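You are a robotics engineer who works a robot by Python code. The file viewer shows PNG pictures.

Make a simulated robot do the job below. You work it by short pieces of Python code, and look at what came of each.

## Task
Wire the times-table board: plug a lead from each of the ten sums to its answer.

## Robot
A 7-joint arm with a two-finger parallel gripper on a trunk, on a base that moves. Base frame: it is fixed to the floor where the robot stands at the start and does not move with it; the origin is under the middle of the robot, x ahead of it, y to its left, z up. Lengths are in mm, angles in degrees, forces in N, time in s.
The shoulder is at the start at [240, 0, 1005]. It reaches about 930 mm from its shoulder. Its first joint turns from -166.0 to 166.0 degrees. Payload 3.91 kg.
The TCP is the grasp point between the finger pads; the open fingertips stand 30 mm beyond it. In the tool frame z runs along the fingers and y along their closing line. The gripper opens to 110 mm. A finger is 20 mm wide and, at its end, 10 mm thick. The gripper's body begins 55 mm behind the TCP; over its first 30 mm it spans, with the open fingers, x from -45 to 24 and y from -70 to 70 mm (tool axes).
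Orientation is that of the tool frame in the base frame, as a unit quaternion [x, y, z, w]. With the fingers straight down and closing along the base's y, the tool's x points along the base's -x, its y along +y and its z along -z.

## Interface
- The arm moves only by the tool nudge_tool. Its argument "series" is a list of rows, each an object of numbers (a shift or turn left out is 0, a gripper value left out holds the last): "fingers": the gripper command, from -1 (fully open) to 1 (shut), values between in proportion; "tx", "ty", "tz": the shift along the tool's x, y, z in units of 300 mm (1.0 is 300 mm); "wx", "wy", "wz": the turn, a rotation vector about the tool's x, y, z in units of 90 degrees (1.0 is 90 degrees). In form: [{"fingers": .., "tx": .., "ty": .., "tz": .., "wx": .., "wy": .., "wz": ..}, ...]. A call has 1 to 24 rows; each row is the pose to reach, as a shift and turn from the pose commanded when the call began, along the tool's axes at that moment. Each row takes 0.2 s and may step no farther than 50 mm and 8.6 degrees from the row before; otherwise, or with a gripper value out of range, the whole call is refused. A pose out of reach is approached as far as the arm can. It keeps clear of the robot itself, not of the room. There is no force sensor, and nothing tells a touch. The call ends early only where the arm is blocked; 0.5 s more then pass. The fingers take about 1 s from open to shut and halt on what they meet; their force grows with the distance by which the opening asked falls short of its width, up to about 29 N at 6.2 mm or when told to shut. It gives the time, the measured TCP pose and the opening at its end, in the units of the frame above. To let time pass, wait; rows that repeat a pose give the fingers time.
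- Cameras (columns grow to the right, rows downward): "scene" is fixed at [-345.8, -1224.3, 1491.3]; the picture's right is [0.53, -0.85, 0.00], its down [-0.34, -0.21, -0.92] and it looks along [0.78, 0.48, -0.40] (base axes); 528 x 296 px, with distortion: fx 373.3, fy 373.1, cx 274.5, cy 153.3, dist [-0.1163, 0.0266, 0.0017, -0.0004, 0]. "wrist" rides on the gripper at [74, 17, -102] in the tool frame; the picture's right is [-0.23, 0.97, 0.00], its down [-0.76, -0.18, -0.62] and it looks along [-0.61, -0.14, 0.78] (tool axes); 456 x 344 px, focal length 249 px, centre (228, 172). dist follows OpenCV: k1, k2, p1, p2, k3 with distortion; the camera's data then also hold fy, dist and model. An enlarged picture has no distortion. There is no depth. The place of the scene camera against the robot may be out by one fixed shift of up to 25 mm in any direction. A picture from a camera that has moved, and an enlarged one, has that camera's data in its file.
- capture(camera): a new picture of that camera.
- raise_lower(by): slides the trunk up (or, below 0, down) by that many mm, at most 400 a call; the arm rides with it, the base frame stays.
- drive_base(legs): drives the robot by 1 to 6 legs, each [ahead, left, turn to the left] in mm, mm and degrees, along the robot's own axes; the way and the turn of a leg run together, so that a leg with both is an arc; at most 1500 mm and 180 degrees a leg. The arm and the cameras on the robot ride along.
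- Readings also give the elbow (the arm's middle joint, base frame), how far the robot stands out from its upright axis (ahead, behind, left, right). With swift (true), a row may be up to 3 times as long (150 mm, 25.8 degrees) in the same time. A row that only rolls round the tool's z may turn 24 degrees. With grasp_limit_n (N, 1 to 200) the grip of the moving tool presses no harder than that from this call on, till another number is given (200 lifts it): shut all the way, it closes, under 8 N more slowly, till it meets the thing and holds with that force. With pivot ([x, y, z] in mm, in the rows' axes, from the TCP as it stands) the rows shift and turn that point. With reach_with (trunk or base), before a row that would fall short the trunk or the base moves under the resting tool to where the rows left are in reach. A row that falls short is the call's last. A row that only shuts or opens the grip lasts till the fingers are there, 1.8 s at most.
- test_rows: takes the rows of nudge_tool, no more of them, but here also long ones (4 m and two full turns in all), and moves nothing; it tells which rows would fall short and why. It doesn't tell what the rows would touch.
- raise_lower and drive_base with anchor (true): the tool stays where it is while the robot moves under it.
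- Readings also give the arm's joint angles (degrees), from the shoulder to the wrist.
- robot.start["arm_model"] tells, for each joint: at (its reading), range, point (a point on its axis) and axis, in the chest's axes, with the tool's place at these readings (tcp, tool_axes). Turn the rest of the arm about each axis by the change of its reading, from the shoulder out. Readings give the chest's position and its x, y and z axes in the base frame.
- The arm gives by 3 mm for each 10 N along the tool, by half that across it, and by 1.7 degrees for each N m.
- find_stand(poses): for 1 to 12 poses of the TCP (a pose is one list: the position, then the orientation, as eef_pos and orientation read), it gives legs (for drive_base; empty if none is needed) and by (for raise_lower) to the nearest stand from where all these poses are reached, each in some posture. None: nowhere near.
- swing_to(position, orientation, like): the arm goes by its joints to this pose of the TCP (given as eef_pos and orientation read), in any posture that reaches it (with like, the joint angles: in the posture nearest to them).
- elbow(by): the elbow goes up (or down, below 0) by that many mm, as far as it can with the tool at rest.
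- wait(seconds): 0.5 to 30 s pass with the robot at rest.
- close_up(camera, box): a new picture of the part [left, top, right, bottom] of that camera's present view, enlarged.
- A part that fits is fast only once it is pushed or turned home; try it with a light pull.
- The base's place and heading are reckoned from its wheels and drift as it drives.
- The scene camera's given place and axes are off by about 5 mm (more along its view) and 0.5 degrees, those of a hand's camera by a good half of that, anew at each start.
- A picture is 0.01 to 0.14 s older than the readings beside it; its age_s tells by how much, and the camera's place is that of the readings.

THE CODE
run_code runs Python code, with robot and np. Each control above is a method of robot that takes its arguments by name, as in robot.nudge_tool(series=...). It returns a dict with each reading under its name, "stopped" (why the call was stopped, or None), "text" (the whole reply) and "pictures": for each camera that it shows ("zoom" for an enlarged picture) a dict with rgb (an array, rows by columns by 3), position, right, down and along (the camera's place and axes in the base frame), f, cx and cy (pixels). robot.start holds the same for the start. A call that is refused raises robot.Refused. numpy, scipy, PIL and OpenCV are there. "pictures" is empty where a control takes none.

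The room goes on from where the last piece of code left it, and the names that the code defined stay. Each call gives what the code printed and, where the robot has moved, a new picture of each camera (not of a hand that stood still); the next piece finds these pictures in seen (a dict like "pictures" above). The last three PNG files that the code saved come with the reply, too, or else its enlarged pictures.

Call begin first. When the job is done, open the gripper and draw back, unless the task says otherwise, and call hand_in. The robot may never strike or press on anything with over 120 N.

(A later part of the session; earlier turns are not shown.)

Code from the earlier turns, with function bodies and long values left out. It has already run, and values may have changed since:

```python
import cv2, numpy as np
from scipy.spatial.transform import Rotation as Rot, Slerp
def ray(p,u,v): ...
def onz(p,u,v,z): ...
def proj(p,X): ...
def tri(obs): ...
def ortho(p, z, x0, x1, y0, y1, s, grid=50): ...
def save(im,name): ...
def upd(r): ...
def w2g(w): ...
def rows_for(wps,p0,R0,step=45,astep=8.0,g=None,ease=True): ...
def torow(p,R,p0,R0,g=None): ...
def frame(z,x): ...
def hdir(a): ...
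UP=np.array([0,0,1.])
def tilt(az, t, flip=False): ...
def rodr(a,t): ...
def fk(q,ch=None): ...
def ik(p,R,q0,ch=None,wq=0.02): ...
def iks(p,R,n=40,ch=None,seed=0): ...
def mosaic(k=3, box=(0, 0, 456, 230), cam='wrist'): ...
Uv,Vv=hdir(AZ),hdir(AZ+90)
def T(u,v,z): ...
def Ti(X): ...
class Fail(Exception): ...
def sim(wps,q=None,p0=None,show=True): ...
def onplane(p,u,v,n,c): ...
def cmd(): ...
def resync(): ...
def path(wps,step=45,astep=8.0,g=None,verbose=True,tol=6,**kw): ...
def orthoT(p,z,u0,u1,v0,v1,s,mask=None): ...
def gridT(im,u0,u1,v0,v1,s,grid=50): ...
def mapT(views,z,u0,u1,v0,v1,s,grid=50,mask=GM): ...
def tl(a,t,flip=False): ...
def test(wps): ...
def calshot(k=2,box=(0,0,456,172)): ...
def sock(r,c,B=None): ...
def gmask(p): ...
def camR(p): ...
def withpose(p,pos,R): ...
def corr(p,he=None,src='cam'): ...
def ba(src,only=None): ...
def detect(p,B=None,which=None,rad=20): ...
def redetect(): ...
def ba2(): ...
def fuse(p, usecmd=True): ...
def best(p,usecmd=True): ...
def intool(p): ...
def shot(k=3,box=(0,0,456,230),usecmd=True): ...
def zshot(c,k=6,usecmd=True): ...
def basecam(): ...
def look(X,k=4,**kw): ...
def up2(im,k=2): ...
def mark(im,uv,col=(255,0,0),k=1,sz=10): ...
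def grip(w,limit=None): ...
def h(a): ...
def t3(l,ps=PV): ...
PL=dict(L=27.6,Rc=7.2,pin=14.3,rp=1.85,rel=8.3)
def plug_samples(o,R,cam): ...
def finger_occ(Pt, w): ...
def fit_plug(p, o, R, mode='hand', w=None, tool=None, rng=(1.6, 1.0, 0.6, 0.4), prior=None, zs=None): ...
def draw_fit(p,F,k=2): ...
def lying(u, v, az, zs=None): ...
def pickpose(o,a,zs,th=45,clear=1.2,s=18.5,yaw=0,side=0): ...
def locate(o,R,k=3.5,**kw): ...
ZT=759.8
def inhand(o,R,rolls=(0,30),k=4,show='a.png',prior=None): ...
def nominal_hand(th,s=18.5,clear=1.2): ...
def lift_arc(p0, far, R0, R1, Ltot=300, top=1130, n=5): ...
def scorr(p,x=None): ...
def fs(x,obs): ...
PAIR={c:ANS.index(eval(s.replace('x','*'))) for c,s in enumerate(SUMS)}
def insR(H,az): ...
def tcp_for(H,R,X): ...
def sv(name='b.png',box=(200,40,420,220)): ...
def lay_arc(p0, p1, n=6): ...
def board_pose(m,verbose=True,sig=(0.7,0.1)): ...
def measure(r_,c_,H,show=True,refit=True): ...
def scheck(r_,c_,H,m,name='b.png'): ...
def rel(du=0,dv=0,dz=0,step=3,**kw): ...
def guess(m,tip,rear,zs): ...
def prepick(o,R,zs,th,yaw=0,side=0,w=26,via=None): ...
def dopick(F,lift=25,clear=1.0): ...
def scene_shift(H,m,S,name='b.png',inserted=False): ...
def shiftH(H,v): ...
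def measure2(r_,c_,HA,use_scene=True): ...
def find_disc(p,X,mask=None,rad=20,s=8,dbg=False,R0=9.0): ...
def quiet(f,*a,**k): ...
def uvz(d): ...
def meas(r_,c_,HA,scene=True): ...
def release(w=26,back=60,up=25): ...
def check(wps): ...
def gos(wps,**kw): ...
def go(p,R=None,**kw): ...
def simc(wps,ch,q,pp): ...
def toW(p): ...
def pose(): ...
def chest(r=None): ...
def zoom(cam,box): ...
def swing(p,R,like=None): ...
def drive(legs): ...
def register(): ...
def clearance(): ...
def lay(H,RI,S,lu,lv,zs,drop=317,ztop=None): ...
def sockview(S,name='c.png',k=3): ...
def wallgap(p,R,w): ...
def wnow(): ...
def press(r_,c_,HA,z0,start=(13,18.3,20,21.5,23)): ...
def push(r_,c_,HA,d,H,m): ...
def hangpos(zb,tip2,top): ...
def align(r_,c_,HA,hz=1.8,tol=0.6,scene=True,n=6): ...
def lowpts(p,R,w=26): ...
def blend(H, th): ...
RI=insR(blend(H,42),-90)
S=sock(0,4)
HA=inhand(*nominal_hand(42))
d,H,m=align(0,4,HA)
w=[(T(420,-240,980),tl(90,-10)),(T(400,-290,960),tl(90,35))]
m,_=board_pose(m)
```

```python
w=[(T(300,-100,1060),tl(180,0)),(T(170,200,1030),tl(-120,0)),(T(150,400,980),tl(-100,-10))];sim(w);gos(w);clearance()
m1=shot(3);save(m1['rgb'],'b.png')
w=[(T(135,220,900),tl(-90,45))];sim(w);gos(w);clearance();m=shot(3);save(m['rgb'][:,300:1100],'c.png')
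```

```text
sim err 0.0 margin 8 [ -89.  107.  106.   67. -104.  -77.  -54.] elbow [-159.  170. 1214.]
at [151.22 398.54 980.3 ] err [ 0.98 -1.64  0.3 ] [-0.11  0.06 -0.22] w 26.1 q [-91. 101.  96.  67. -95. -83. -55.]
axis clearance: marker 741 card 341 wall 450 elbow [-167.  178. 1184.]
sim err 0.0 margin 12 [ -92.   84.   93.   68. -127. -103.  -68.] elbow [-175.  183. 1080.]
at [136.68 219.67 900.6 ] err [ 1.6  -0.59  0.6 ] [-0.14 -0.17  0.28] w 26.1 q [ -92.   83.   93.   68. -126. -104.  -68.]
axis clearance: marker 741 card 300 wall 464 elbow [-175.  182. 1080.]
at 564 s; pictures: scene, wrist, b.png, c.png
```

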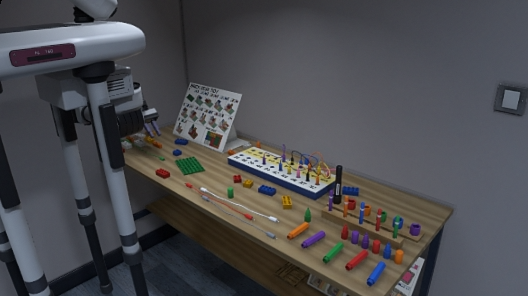

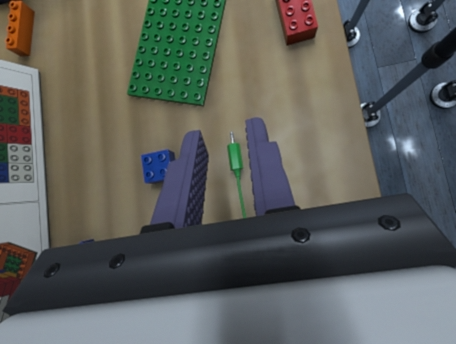

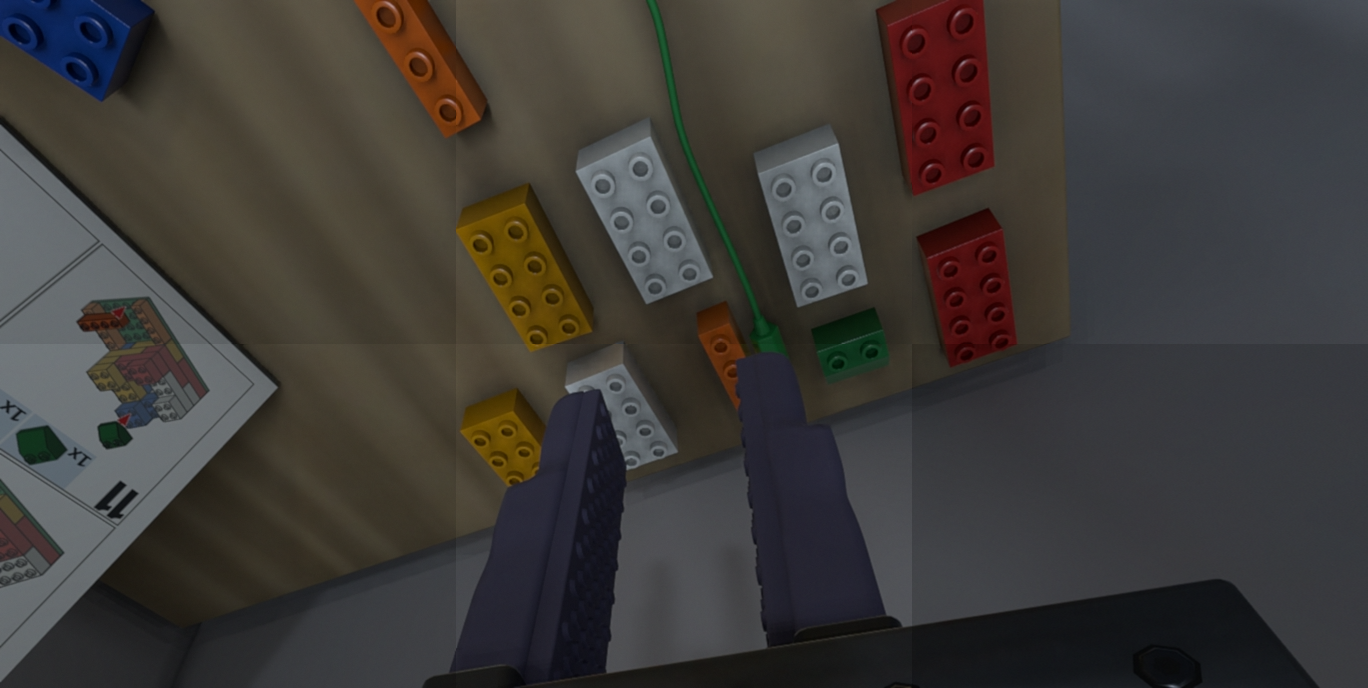

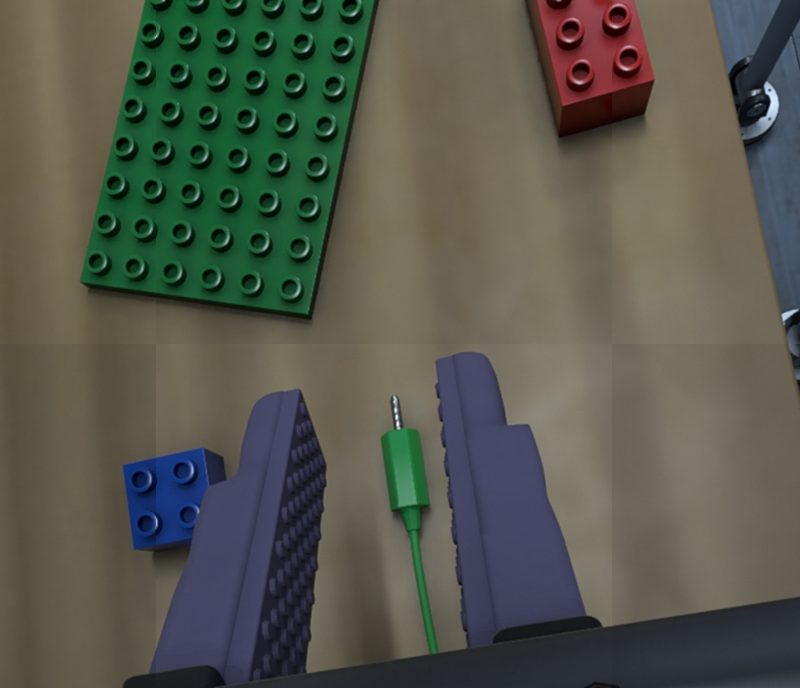

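```python
print('far rear',Ti(onz(m1,764,330,766)),'orange brick corner',Ti(onz(m1,727,303,760)),'side wall/table edge',Ti(onz(m1,850,408,760)))
o,R=guess(m,(695,395),(714,530),ZT)
F=prepick(o,R,ZT,45);clearance()
assert F['score']>0.6
H=dopick(F);HA=H
Rtp=tl(-90,-38)
w=lift_arc(cmd()[0],T(138,478,765),cmd()[1],Rtp,top=1068)
print([Ti(a[0]).round().tolist() for a in w]);sim(w+[(T(138,480,1150),Rtp)]);gos(w,step=20);clearance();sv('b.png',(90,60,230,180))
gos([(T(138,482,1150),Rtp)],step=10);sv('c.png',(90,60,230,180))
```

```text
far rear [150.13 521.18 766.  ] orange brick corner [161.98 503.73 760.  ] side wall/table edge [124.24 592.3  760.  ]
guess [144.03 162.33 766.04] -91.6 len 49.4
plug tip [144.1  162.56 766.01] az -91.2 x [ 0.02  0.23 -0.06 -0.11  0.13  0.38] score 0.83 104
axis clearance: marker 741 card 249 wall 450 elbow [-154.  173. 1035.]
plug tip [144.19 162.32 765.26] az -91.3 x [ 0.08 -0.26 -0.68  0.49  1.01 -0.1 ] score 0.8 103
corner above surface 1.47 tip in tool [16.39  1.09 49.81]
width 13.1
at [145.08 208.14 813.1 ] err [-0.2  -2.23 -0.66] [-0.09 -0.11  0.13] w 13.1 q [ -89.   77.   97.   63. -122.  -99.  -63.]
hand: tip [15.7  -0.51 50.83] pitch 43.7 side -1.7 roll0 0 x [-0.83 -0.09  0.98  1.31  1.66  1.38] score 0.85 60
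[[144.0, 246.0, 888.0], [143.0, 292.0, 949.0], [141.0, 343.0, 1000.0], [140.0, 403.0, 1041.0], [138.0, 478.0, 1068.0]]
sim err 0.0 margin 10 [-90. 114.  97.  62. -81. -77. -64.] elbow [-159.  154. 1263.]
at [ 137.27  478.44 1068.3 ] err [-0.65  0.55  0.3 ] [0.16 0.08 0.01] w 13.1 q [-92. 109. 100.  70. -76. -72. -71.]
axis clearance: marker 740 card 393 wall 462 elbow [-172.  166. 1233.]
at [ 138.32  482.05 1150.8 ] err [ 0.32 -0.    0.8 ] [-0.   -0.06 -0.05] w 13.1 q [-90. 110.  91.  62. -75. -81. -62.]
at 577 s; pictures: scene, wrist, a.png, b.png, c.png
```

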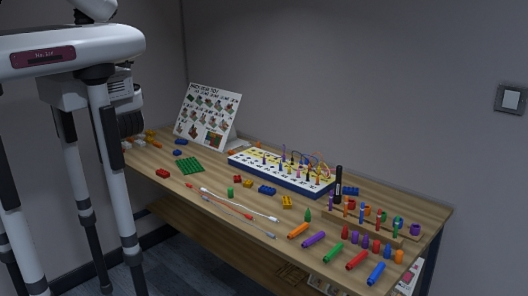

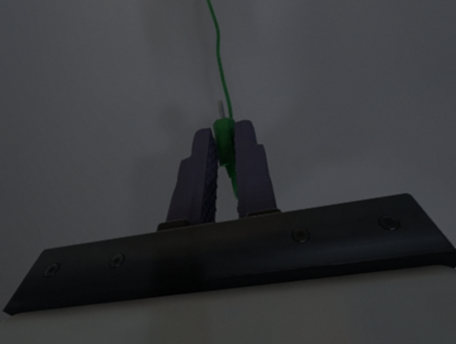

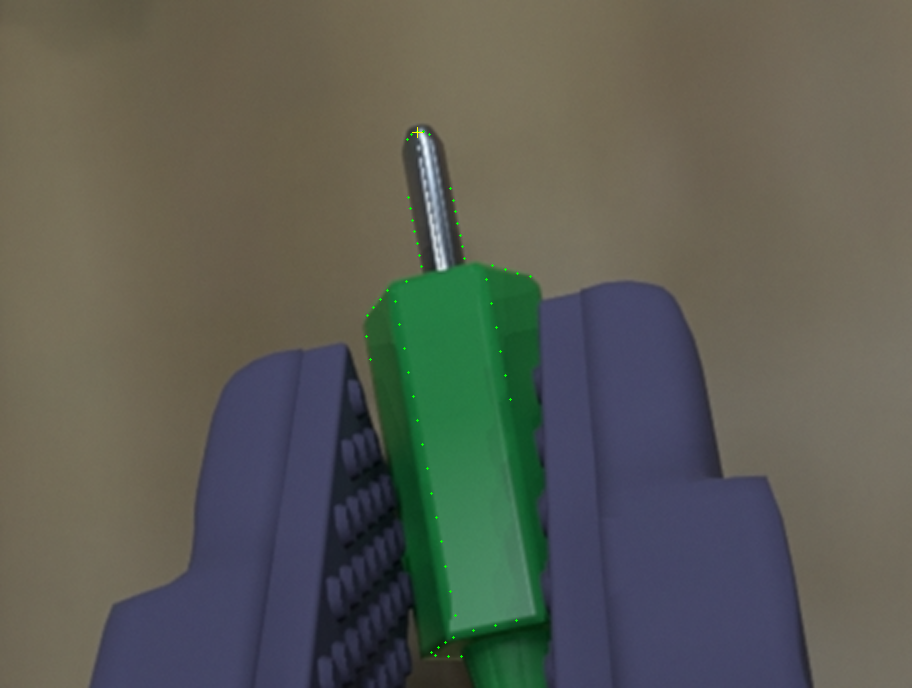

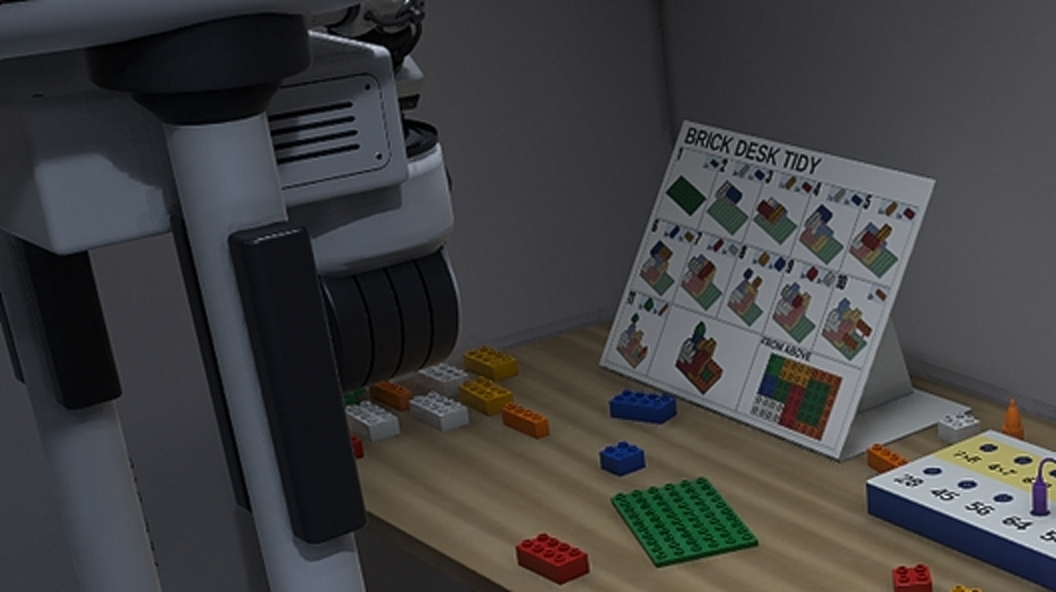

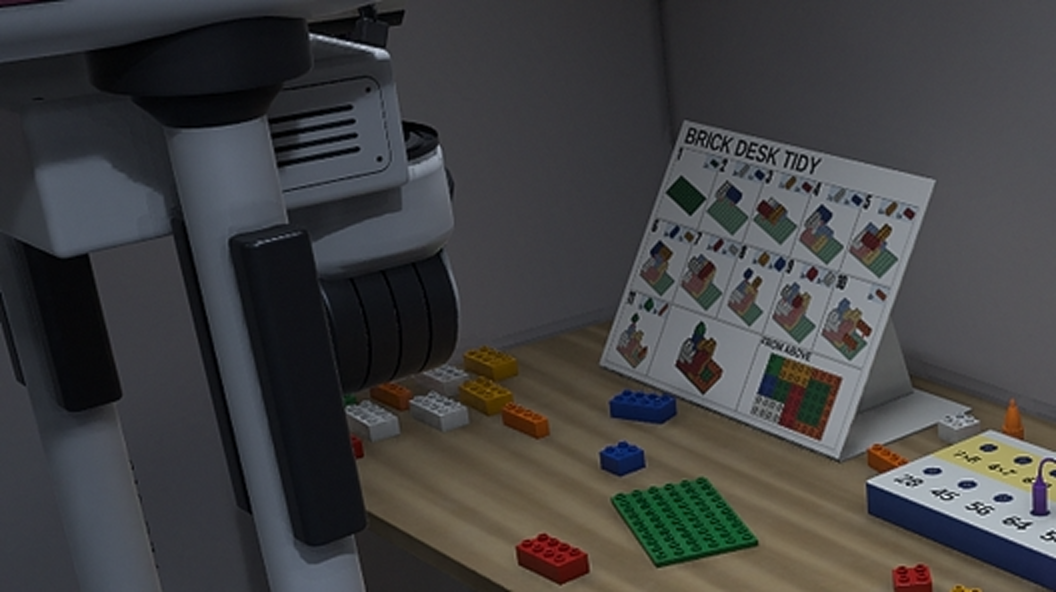

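```python
def nomH(th):
    o_,R_=nominal_hand(th);return dict(o=o_,R=R_,tip=o_+R_.apply([0,0,PL['pin']]),axis=R_.apply([0,0,1.]))
Hn0=nomH(45);RI=insR(Hn0,0)
w=[(T(200,280,1150),tl(-130,-42)),(T(248,90,1135),RI),(T(250,68,1125),RI)]
sim(w);gos(w[:2],step=22,astep=6);gos(w[2:],step=10);upd(robot.wait(seconds=2));zb=sv('c.png',(140,40,340,200))
```

```text
sim err 0.0 margin 13 [-101.  100.   70.  122.  -90.  -60.  -27.] elbow [-230.  176. 1190.]
at [ 248.79   90.09 1135.9 ] err [ 0.79 -0.04  0.9 ] [-0.08 -0.05 -0.11] w 13.1 q [-101.   96.   68.  119.  -90.  -63.  -22.]
at [ 251.09   66.56 1125.7 ] err [ 0.85 -1.59  0.7 ] [-0.02 -0.05  0.04] w 13.1 q [-100.   96.   69.  122.  -87.  -63.  -27.]
at 586 s; pictures: scene, wrist, c.png
```

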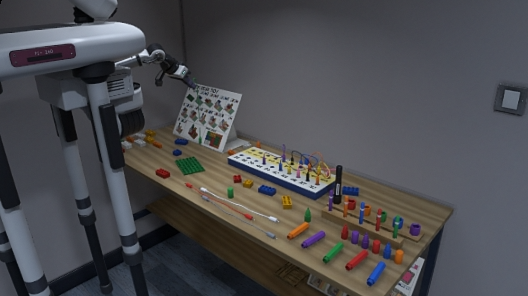

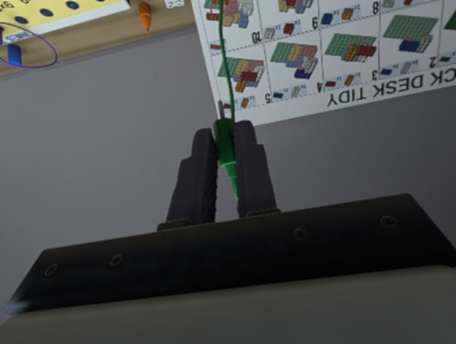

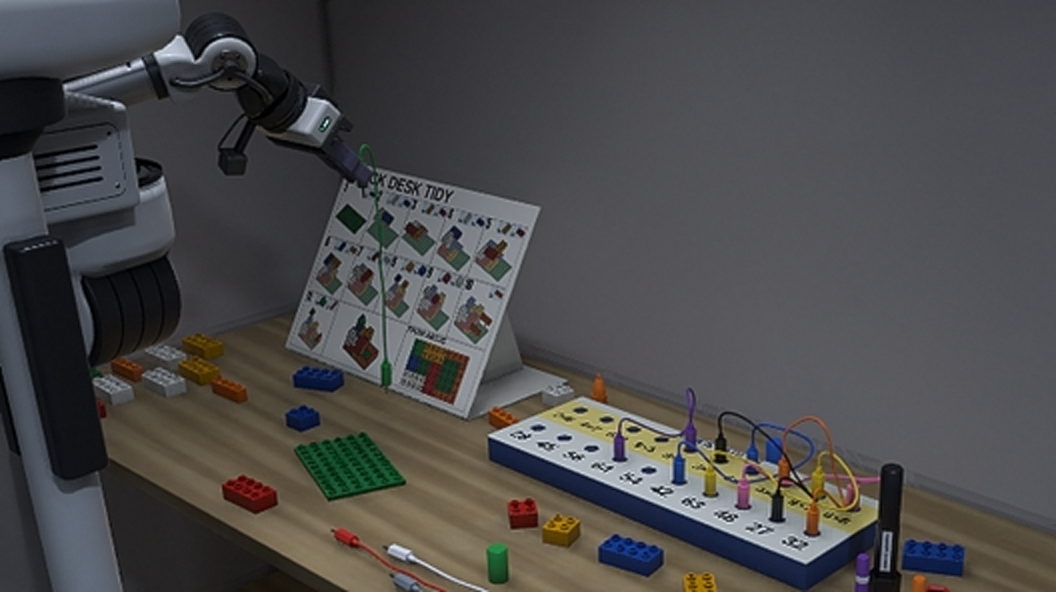

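```python
def land(Hn,RI,S,c,tu,tv,zs):
    drop=float(np.clip(cmd()[0][2]-c[2],285,330))
    t=Ti(cmd()[0]);lu,lv=t[0]+np.clip(tu-c[0],-25,25),t[1]+np.clip(tv-c[1],-25,25)
    go(T(lu,lv,t[2]),step=6,verbose=False);lay(Hn,RI,S,lu,lv,zs,drop=drop-2);clearance()
c=hangpos(zb,(388,394),221)
S=sock(1,PAIR[3]);land(Hn0,RI,S,c,297,78,ZT);sv('b.png',(165,110,305,190));sockview(S)
```

```text
hanging tip about [289.  78. 816.] drop 309
at [ 346.66 -163.94  864.6 ] err [-0.57 -0.85  0.28] [-0.02 -0.05  0.04] w 13.1 q [-64.  80. 102. 123. -33. -66. -71.]
axis clearance: marker 494 card 233 wall 292 elbow [  -8.  128. 1047.]
at 595 s; pictures: scene, wrist, b.png, c.png
```

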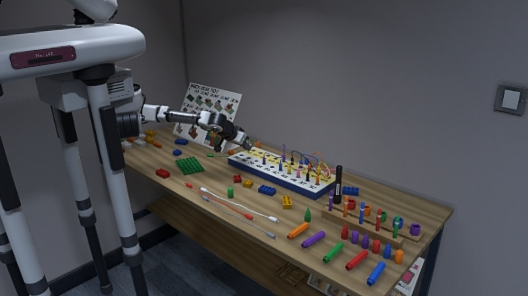

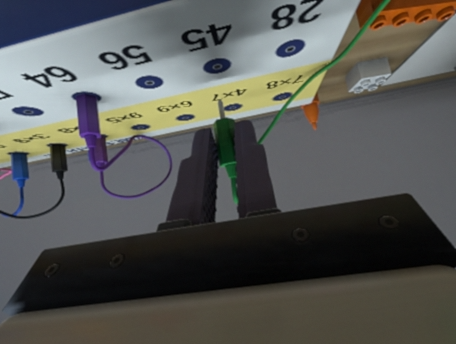

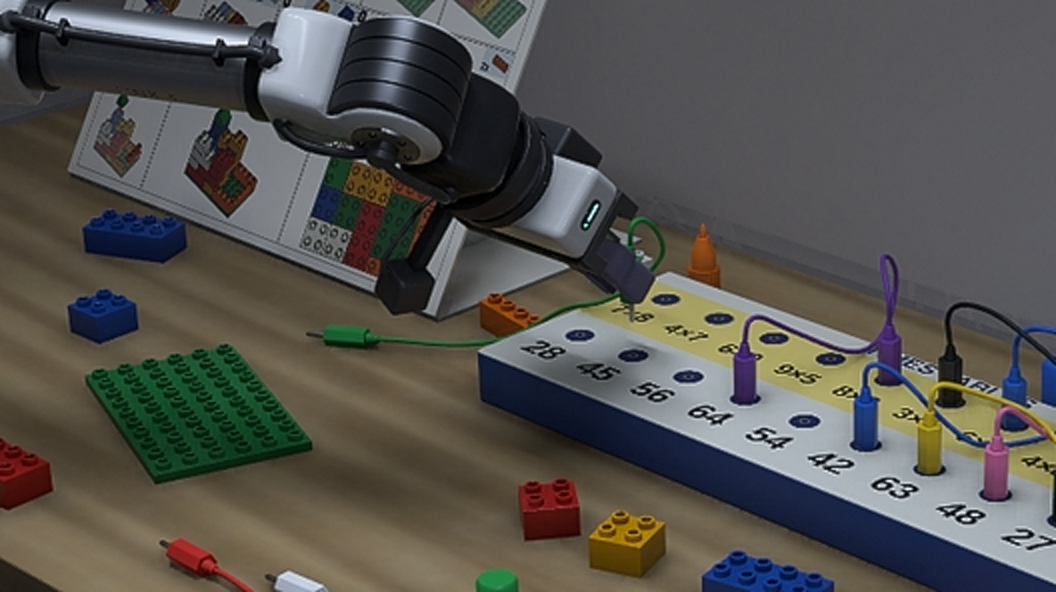

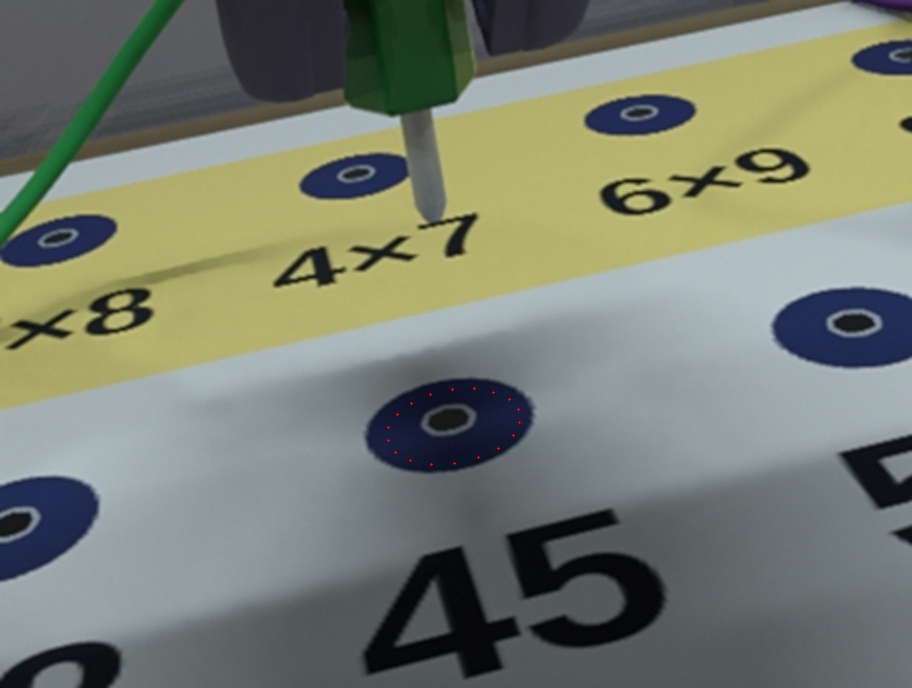

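```python
HA=inhand(*nominal_hand(45))
d,H,m=align(1,PAIR[3],HA)
zb=sv('b.png',(195,135,283,184.3));save(m['rgb'][::-1,::-1],'c.png')
```

```text
hand: tip [17.13  0.15 48.96] pitch 46.6 side -0.3 roll0 0 x [ 0.09  0.23 -0.38 -1.62  0.27 -4.73] score 0.89 64
  [-2.06 -1.69 23.53] | board fit n 7 | hand [17.46  0.22 48.37] 0.86 lean [-2.  -0.5] target seen True | pin -0.35 43.0 body 2.35 28.0 -> along sight -0.48 | lag 1.1
  [ 0.53 -0.08  5.01] | board fit n 3 | hand [17.28  0.17 48.49] 0.9 lean [-1.2 -0.5] target seen True | pin -0.35 59.0 body -0.0 35.0 -> along sight -0.48 | lag 1.1
  [ 0.32 -0.    1.67] | board fit n 3 | hand [17.47  0.23 48.39] 0.89 lean [-1.7 -0.3] target seen True | pin -0.2 50.0 body 0.4 37.0 -> along sight -0.27 | lag 1.0
at 597 s; pictures: scene, wrist, a.png, b.png, c.png
```

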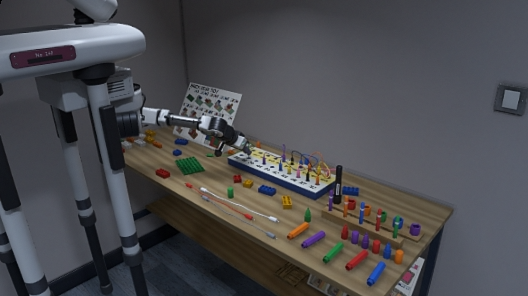

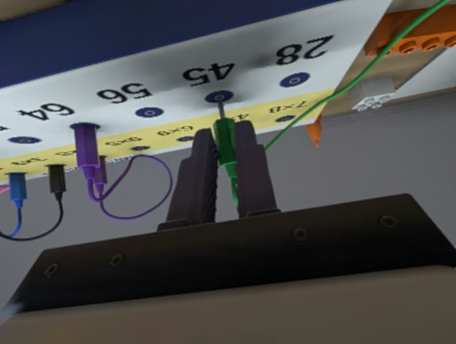

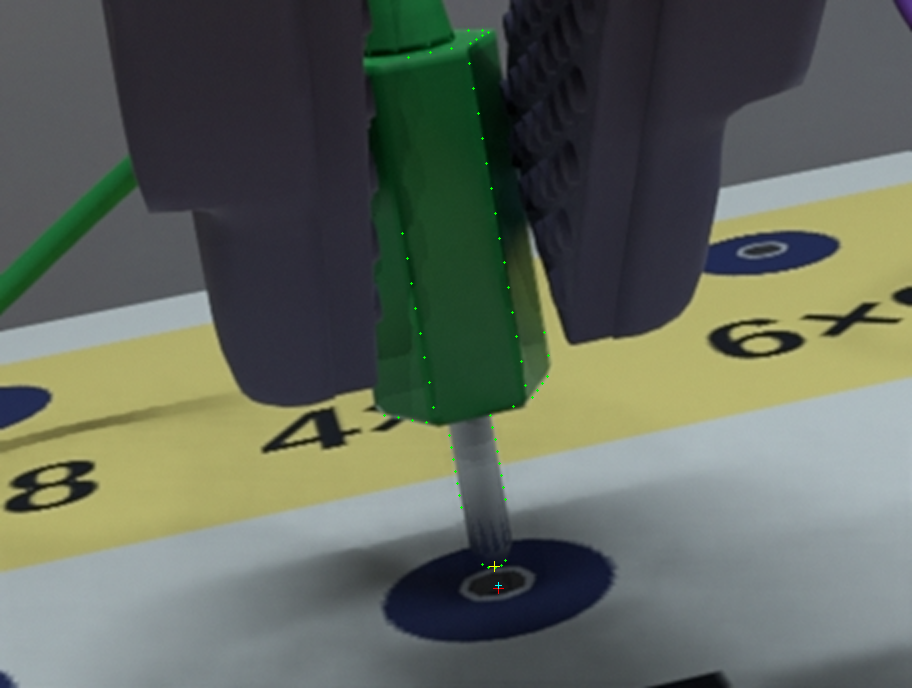

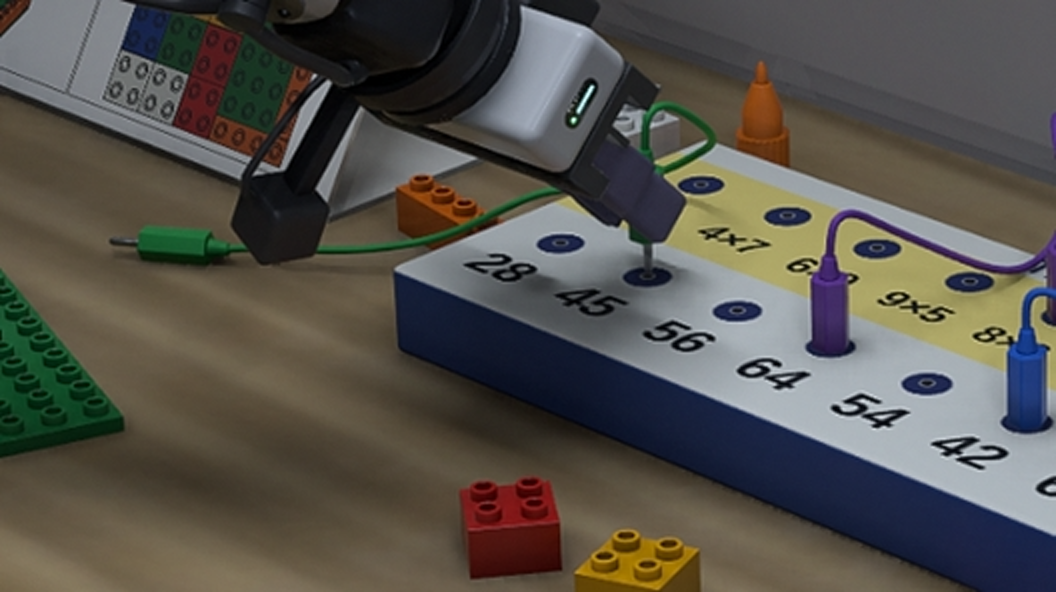

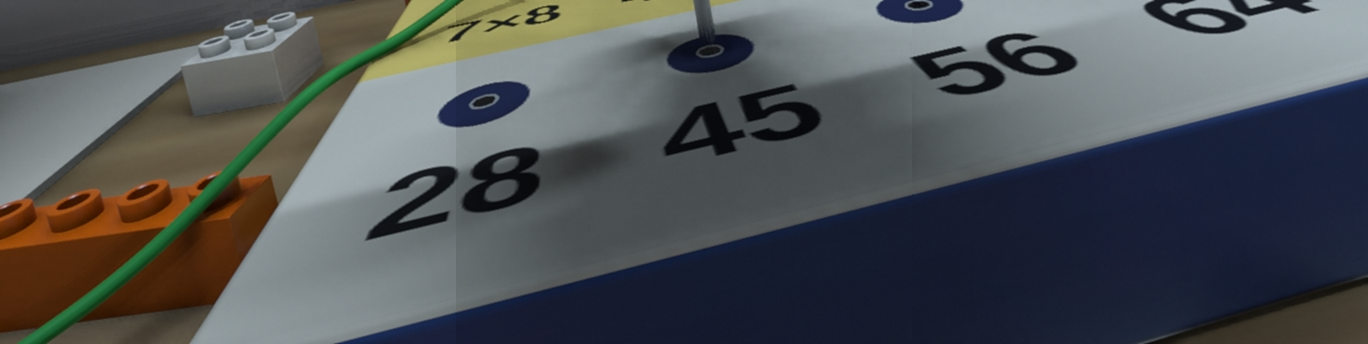

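```python
push(1,PAIR[3],HA,d,H,m);release(back=65,up=40)
w=[(T(290,-110,1000),tl(140,0)),(T(295,0,900),tl(108,42))];sim(w);gos(w);clearance()
m=shot(3);save(m['rgb'][:,300:1300],'c.png')
```

```text
[ 1.35 -0.07 -4.83] | board fit n 2 | hand [16.65  0.05 49.33] 0.83 lean [ 0.5 -0.7] target seen True |  | lag 2.2
  [ 1.15 -0.05 -9.53] | board fit n 2 | hand [16.77  0.1  49.14] 0.66 lean [ 0.8 -0.5] target seen True |  | lag 4.3
  [  0.9    0.1  -14.16] | board fit n 1 | hand [17.09  0.17 48.85] 0.47 lean [-0.4 -0.3] target seen False |  | lag 5.0
  [  1.02   0.04 -14.3 ] | board fit n 1 | hand [17.18  0.06 48.78] 0.48 lean [-0.7 -0.4] target seen False |  | lag 6.5
  [  0.67   0.09 -14.1 ] | board fit n 1 | hand [17.07  0.19 48.84] 0.49 lean [-0.7 -0.2] target seen False |  | lag -0.1
home depth -14.3 after pull -14.1 hand rose 0.4
width 25.8
sim err 0.0 margin 10 [ -48.  102.  112.   96.  -81. -105.   28.] elbow [  67.   70. 1185.]
at [296.43  -0.58 902.  ] err [ 1.32 -0.8   2.  ] [0.16 0.07 0.13] w 25.8 q [ -47.  104.  114.   96.  -83. -103.   28.]
axis clearance: marker 541 card 169 wall 261 elbow [  69.   63. 1195.]
at 608 s; pictures: scene, wrist, a.png, c.png
```

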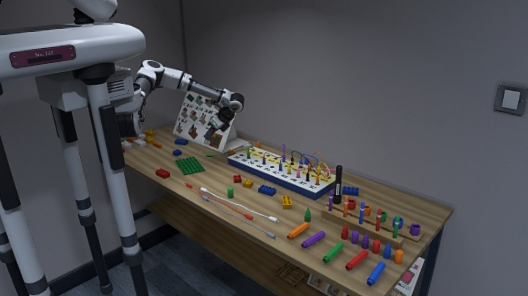

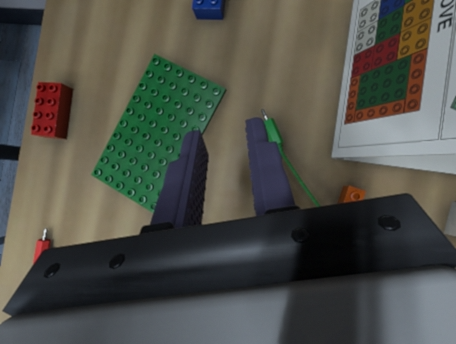

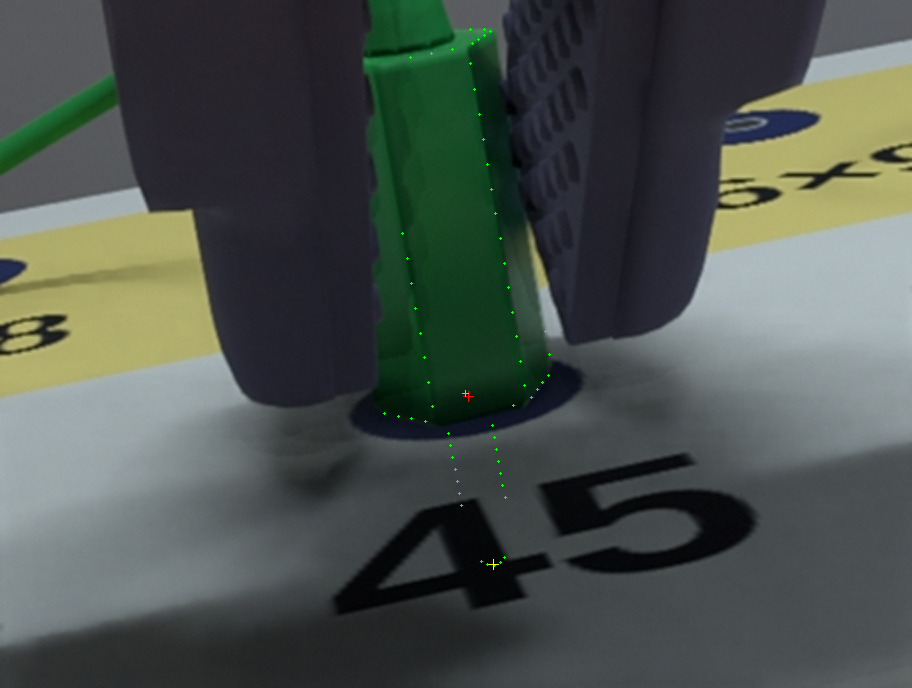

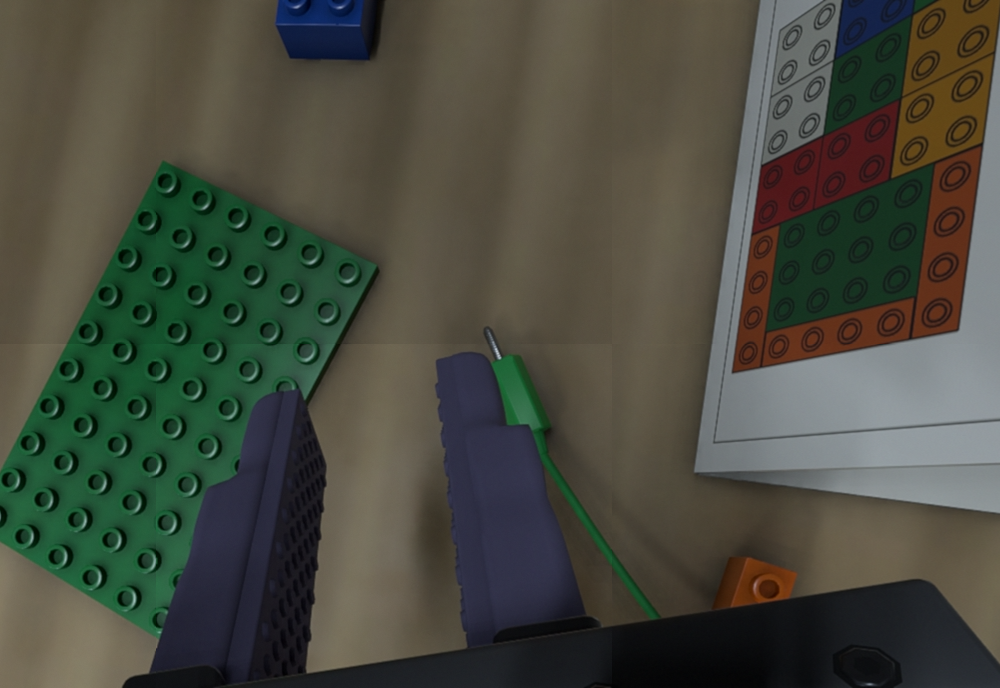

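```python
m=shot(3); save(m['rgb'],'c.png')
```

```text
at 608 s; pictures: c.png
```

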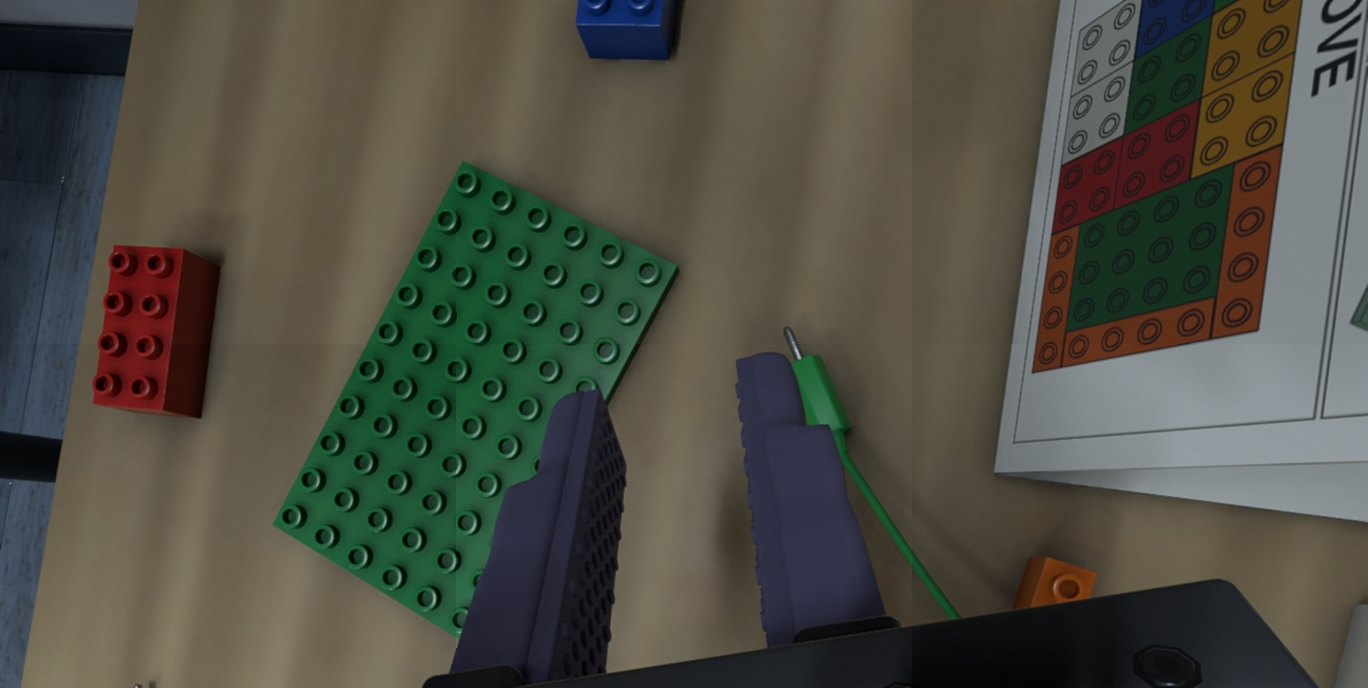

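```python
o,R=guess(m,(787,327),(844,454),ZT)
print(Ti(o), Ti(o-R.apply([0,0,18.5])))
for th in (45,48):
  for yaw in (0,-10,-20):
    pp,RR=pickpose(o,R.apply([0,0,1]),ZT,th,yaw=yaw)
    print(th,yaw,Ti(pp).round(), 'cam',Ti(pp+RR.apply([74,17,-102])).round()); lowpts(pp,RR)
```

```text
guess [303.62  71.78 766.04] 121.1 len 49.5
[311.01  59.53 766.04] [320.57  43.69 766.04]
45 0 [328.  32. 789.] cam [353.  23. 914.]
low body/box/finger points (u,v,z): [[306.0, -45.0, 813.0], [406.0, 15.0, 813.0], [351.0, -40.0, 799.0], [380.0, -23.0, 799.0], [307.0, 13.0, 781.0], [354.0, 41.0, 781.0], [290.0, -18.0, 844.0], [390.0, 42.0, 844.0]]
45 -10 [326.  30. 789.] cam [349.  18. 914.]
low body/box/finger points (u,v,z): [[291.0, -41.0, 813.0], [399.0, 1.0, 813.0], [336.0, -44.0, 799.0], [368.0, -32.0, 799.0], [302.0, 15.0, 781.0], [353.0, 35.0, 781.0], [280.0, -12.0, 844.0], [388.0, 30.0, 844.0]]
45 -20 [323.  30. 789.] cam [344.  14. 914.]
low body/box/finger points (u,v,z): [[277.0, -35.0, 813.0], [391.0, -12.0, 813.0], [321.0, -46.0, 799.0], [354.0, -39.0, 799.0], [297.0, 19.0, 781.0], [351.0, 30.0, 781.0], [271.0, -4.0, 844.0], [385.0, 18.0, 844.0]]
48 0 [329.  30. 789.] cam [357.  17. 912.]
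low body/box/finger points (u,v,z): [[308.0, -47.0, 809.0], [407.0, 13.0, 809.0], [352.0, -42.0, 795.0], [381.0, -24.0, 795.0], [308.0, 12.0, 780.0], [355.0, 40.0, 780.0], [292.0, -22.0, 842.0], [392.0, 38.0, 842.0]]
48 -10 [326.  29. 789.] cam [352.  11. 912.]
low body/box/finger points (u,v,z): [[292.0, -44.0, 809.0], [400.0, -2.0, 809.0], [337.0, -46.0, 795.0], [369.0, -34.0, 795.0], [302.0, 14.0, 780.0], [354.0, 34.0, 780.0], [281.0, -16.0, 842.0], [390.0, 26.0, 842.0]]
48 -20 [324.  28. 789.] cam [345.   6. 912.]
low body/box/finger points (u,v,z): [[277.0, -37.0, 809.0], [391.0, -15.0, 809.0], [321.0, -47.0, 795.0], [354.0, -41.0, 795.0], [298.0, 18.0, 780.0], [352.0, 29.0, 780.0], [272.0, -8.0, 842.0], [386.0, 14.0, 842.0]]
at 608 s; pictures: none, as the robot has not moved
```

```python
th=45
F=prepick(o,R,ZT,th,yaw=-10,w=26)
clearance()
zb=sv('b.png',(150,60,370,240))
```

```text
plug tip [302.32  72.32 766.13] az 120.5 x [-1.33  0.69  0.06  0.05  0.17 -0.55] score 0.82 103
axis clearance: marker 554 card 89 wall 221 elbow [  98.   42. 1132.]
at 610 s; pictures: scene, wrist, a.png, b.png
```

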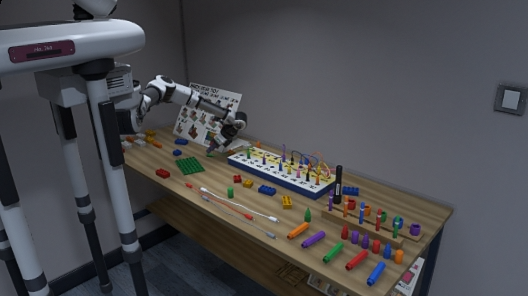

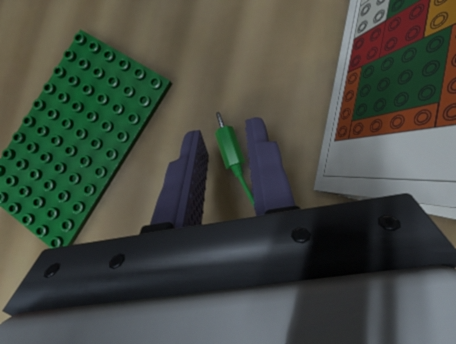

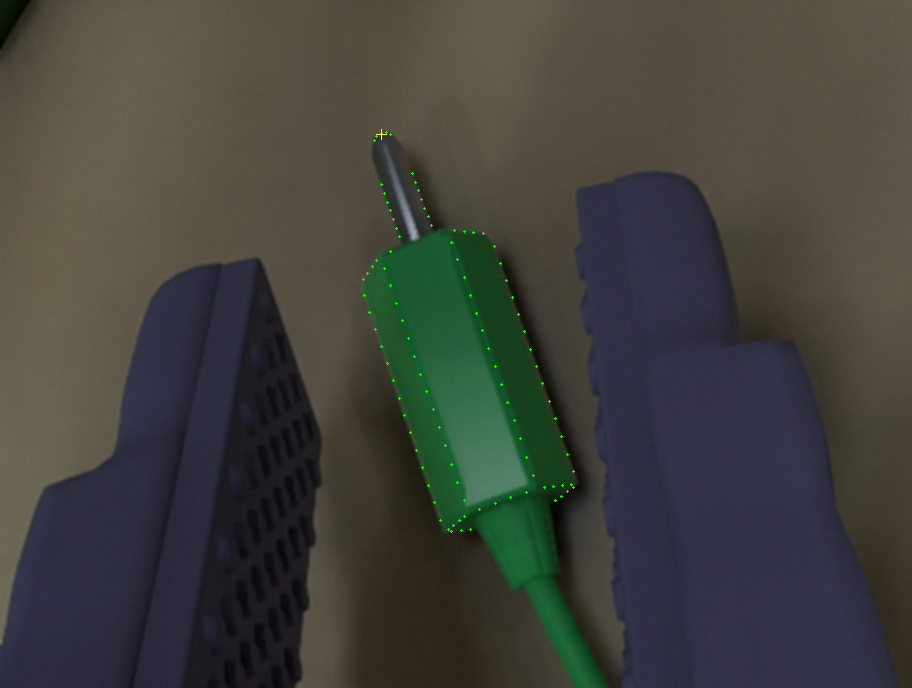

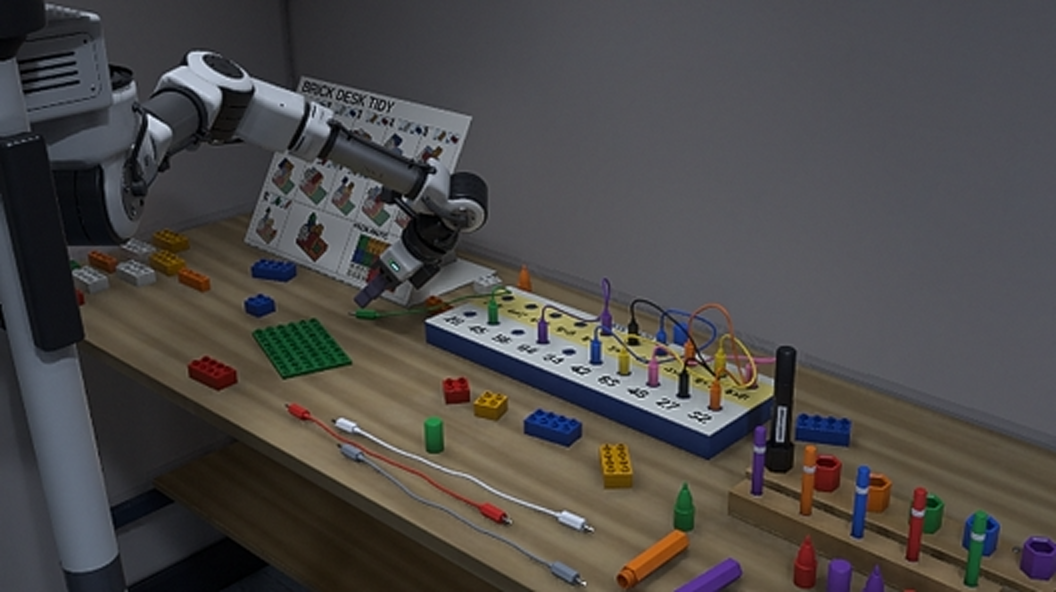

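```python
assert F['score']>0.6
H=dopick(F)
zb=sv('b.png',(190,100,340,200))
S=sock(0,3);RI=insR(blend(H,th),-90)
print(Ti(tcp_for(H,RI,S+UP*22)))
```

```text
plug tip [302.94  73.31 766.15] az 120.5 x [ 0.76  0.88  0.08 -0.41  0.4  -0.04] score 0.83 103
corner above surface 0.37 tip in tool [17.8  -5.78 49.53]
width 12.9
at [324.19  31.34 813.7 ] err [ 0.12 -0.17  0.31] [0.02 0.18 0.1 ] w 12.9 q [-42.  93. 121.  80. -75. -99.  30.]
hand: tip [18.22  0.04 52.23] pitch 45.7 side -0.2 roll0 0 x [ 1.34  0.08  2.73 -0.71  0.16 -2.07] score 0.86 64
[ 445.38 -233.44  867.08]
at 614 s; pictures: scene, wrist, a.png, b.png
```

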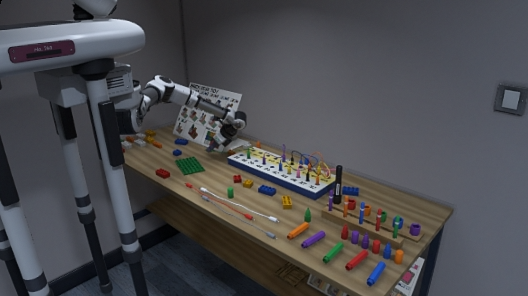

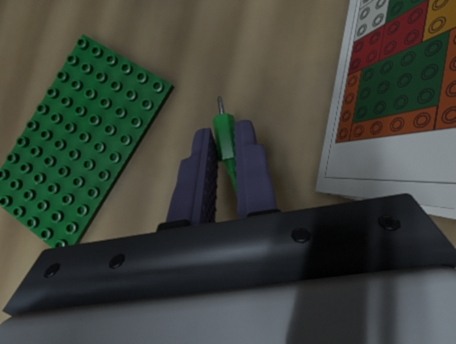

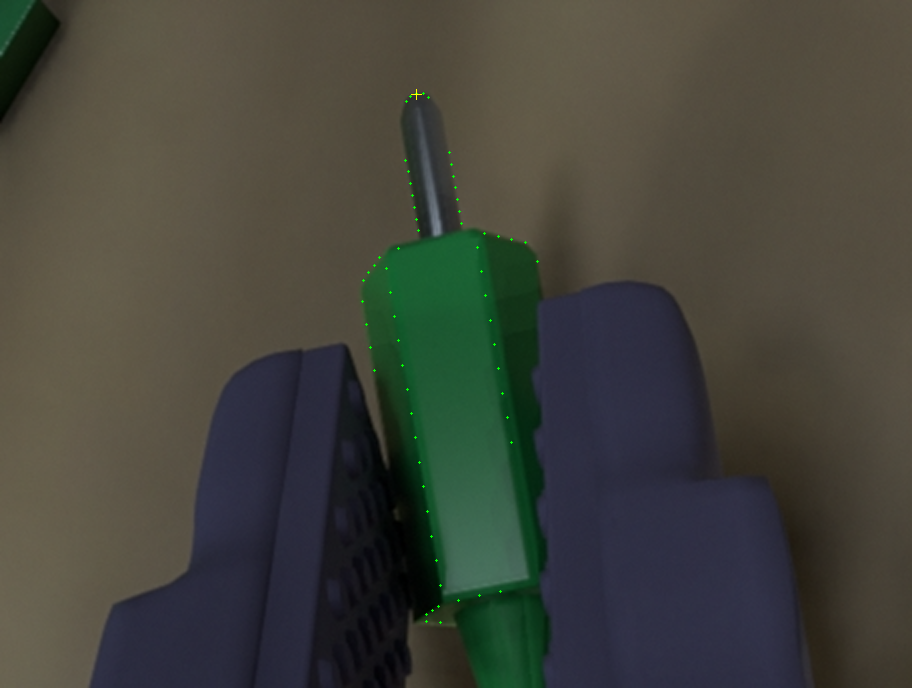

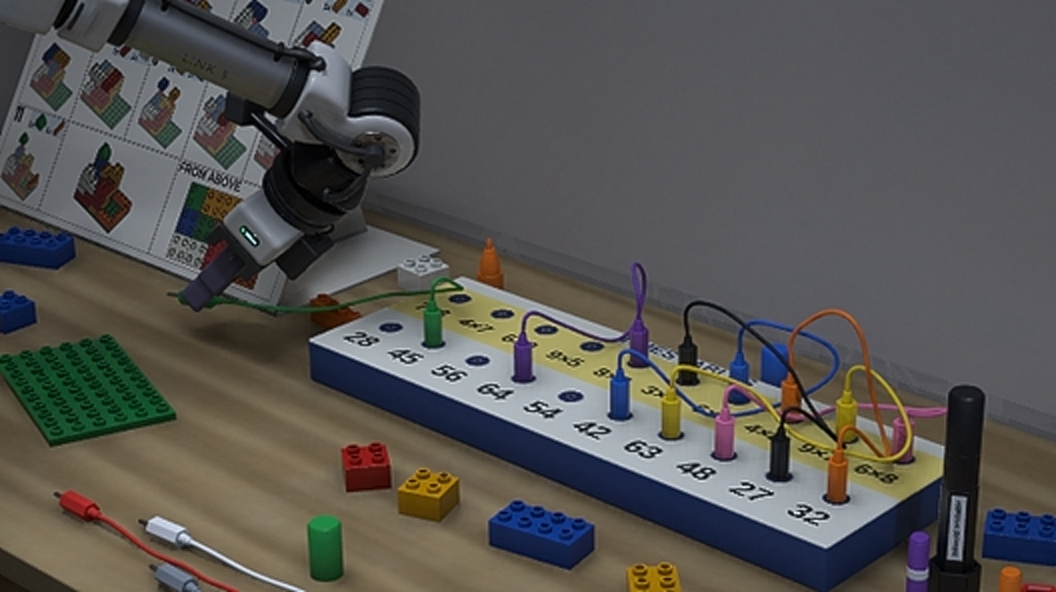

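```python
p0,R0=cmd();sl=Slerp([0,1],Rot.concatenate([R0,RI]))
pe=tcp_for(H,RI,S+UP*22+Vv*10)
w=[(T(318,10,880),R0),(T(325,-50,945),sl(0.2)),(T(355,-120,975),sl(0.6)),(T(410,-190,965),RI),(pe+UP*45,RI)]
sim(w);print(check(w))
gos(w,step=20);clearance()
zb=sv('b.png',(190,90,340,190));sockview(S)
```

```text
sim err 0.0 margin 11 [ -40.   74.   77.   64. -113.  -78.   72.] elbow [  98.   23. 1041.]
True
at [ 447.44 -223.74  913.  ] err [ 1.99 -0.62  0.92] [ 0.16  0.03 -0.14] w 12.9 q [ -39.   76.   78.   64. -114.  -78.   72.]
axis clearance: marker 485 card 146 wall 152 elbow [ 101.   23. 1044.]
at 619 s; pictures: scene, wrist, b.png, c.png
```

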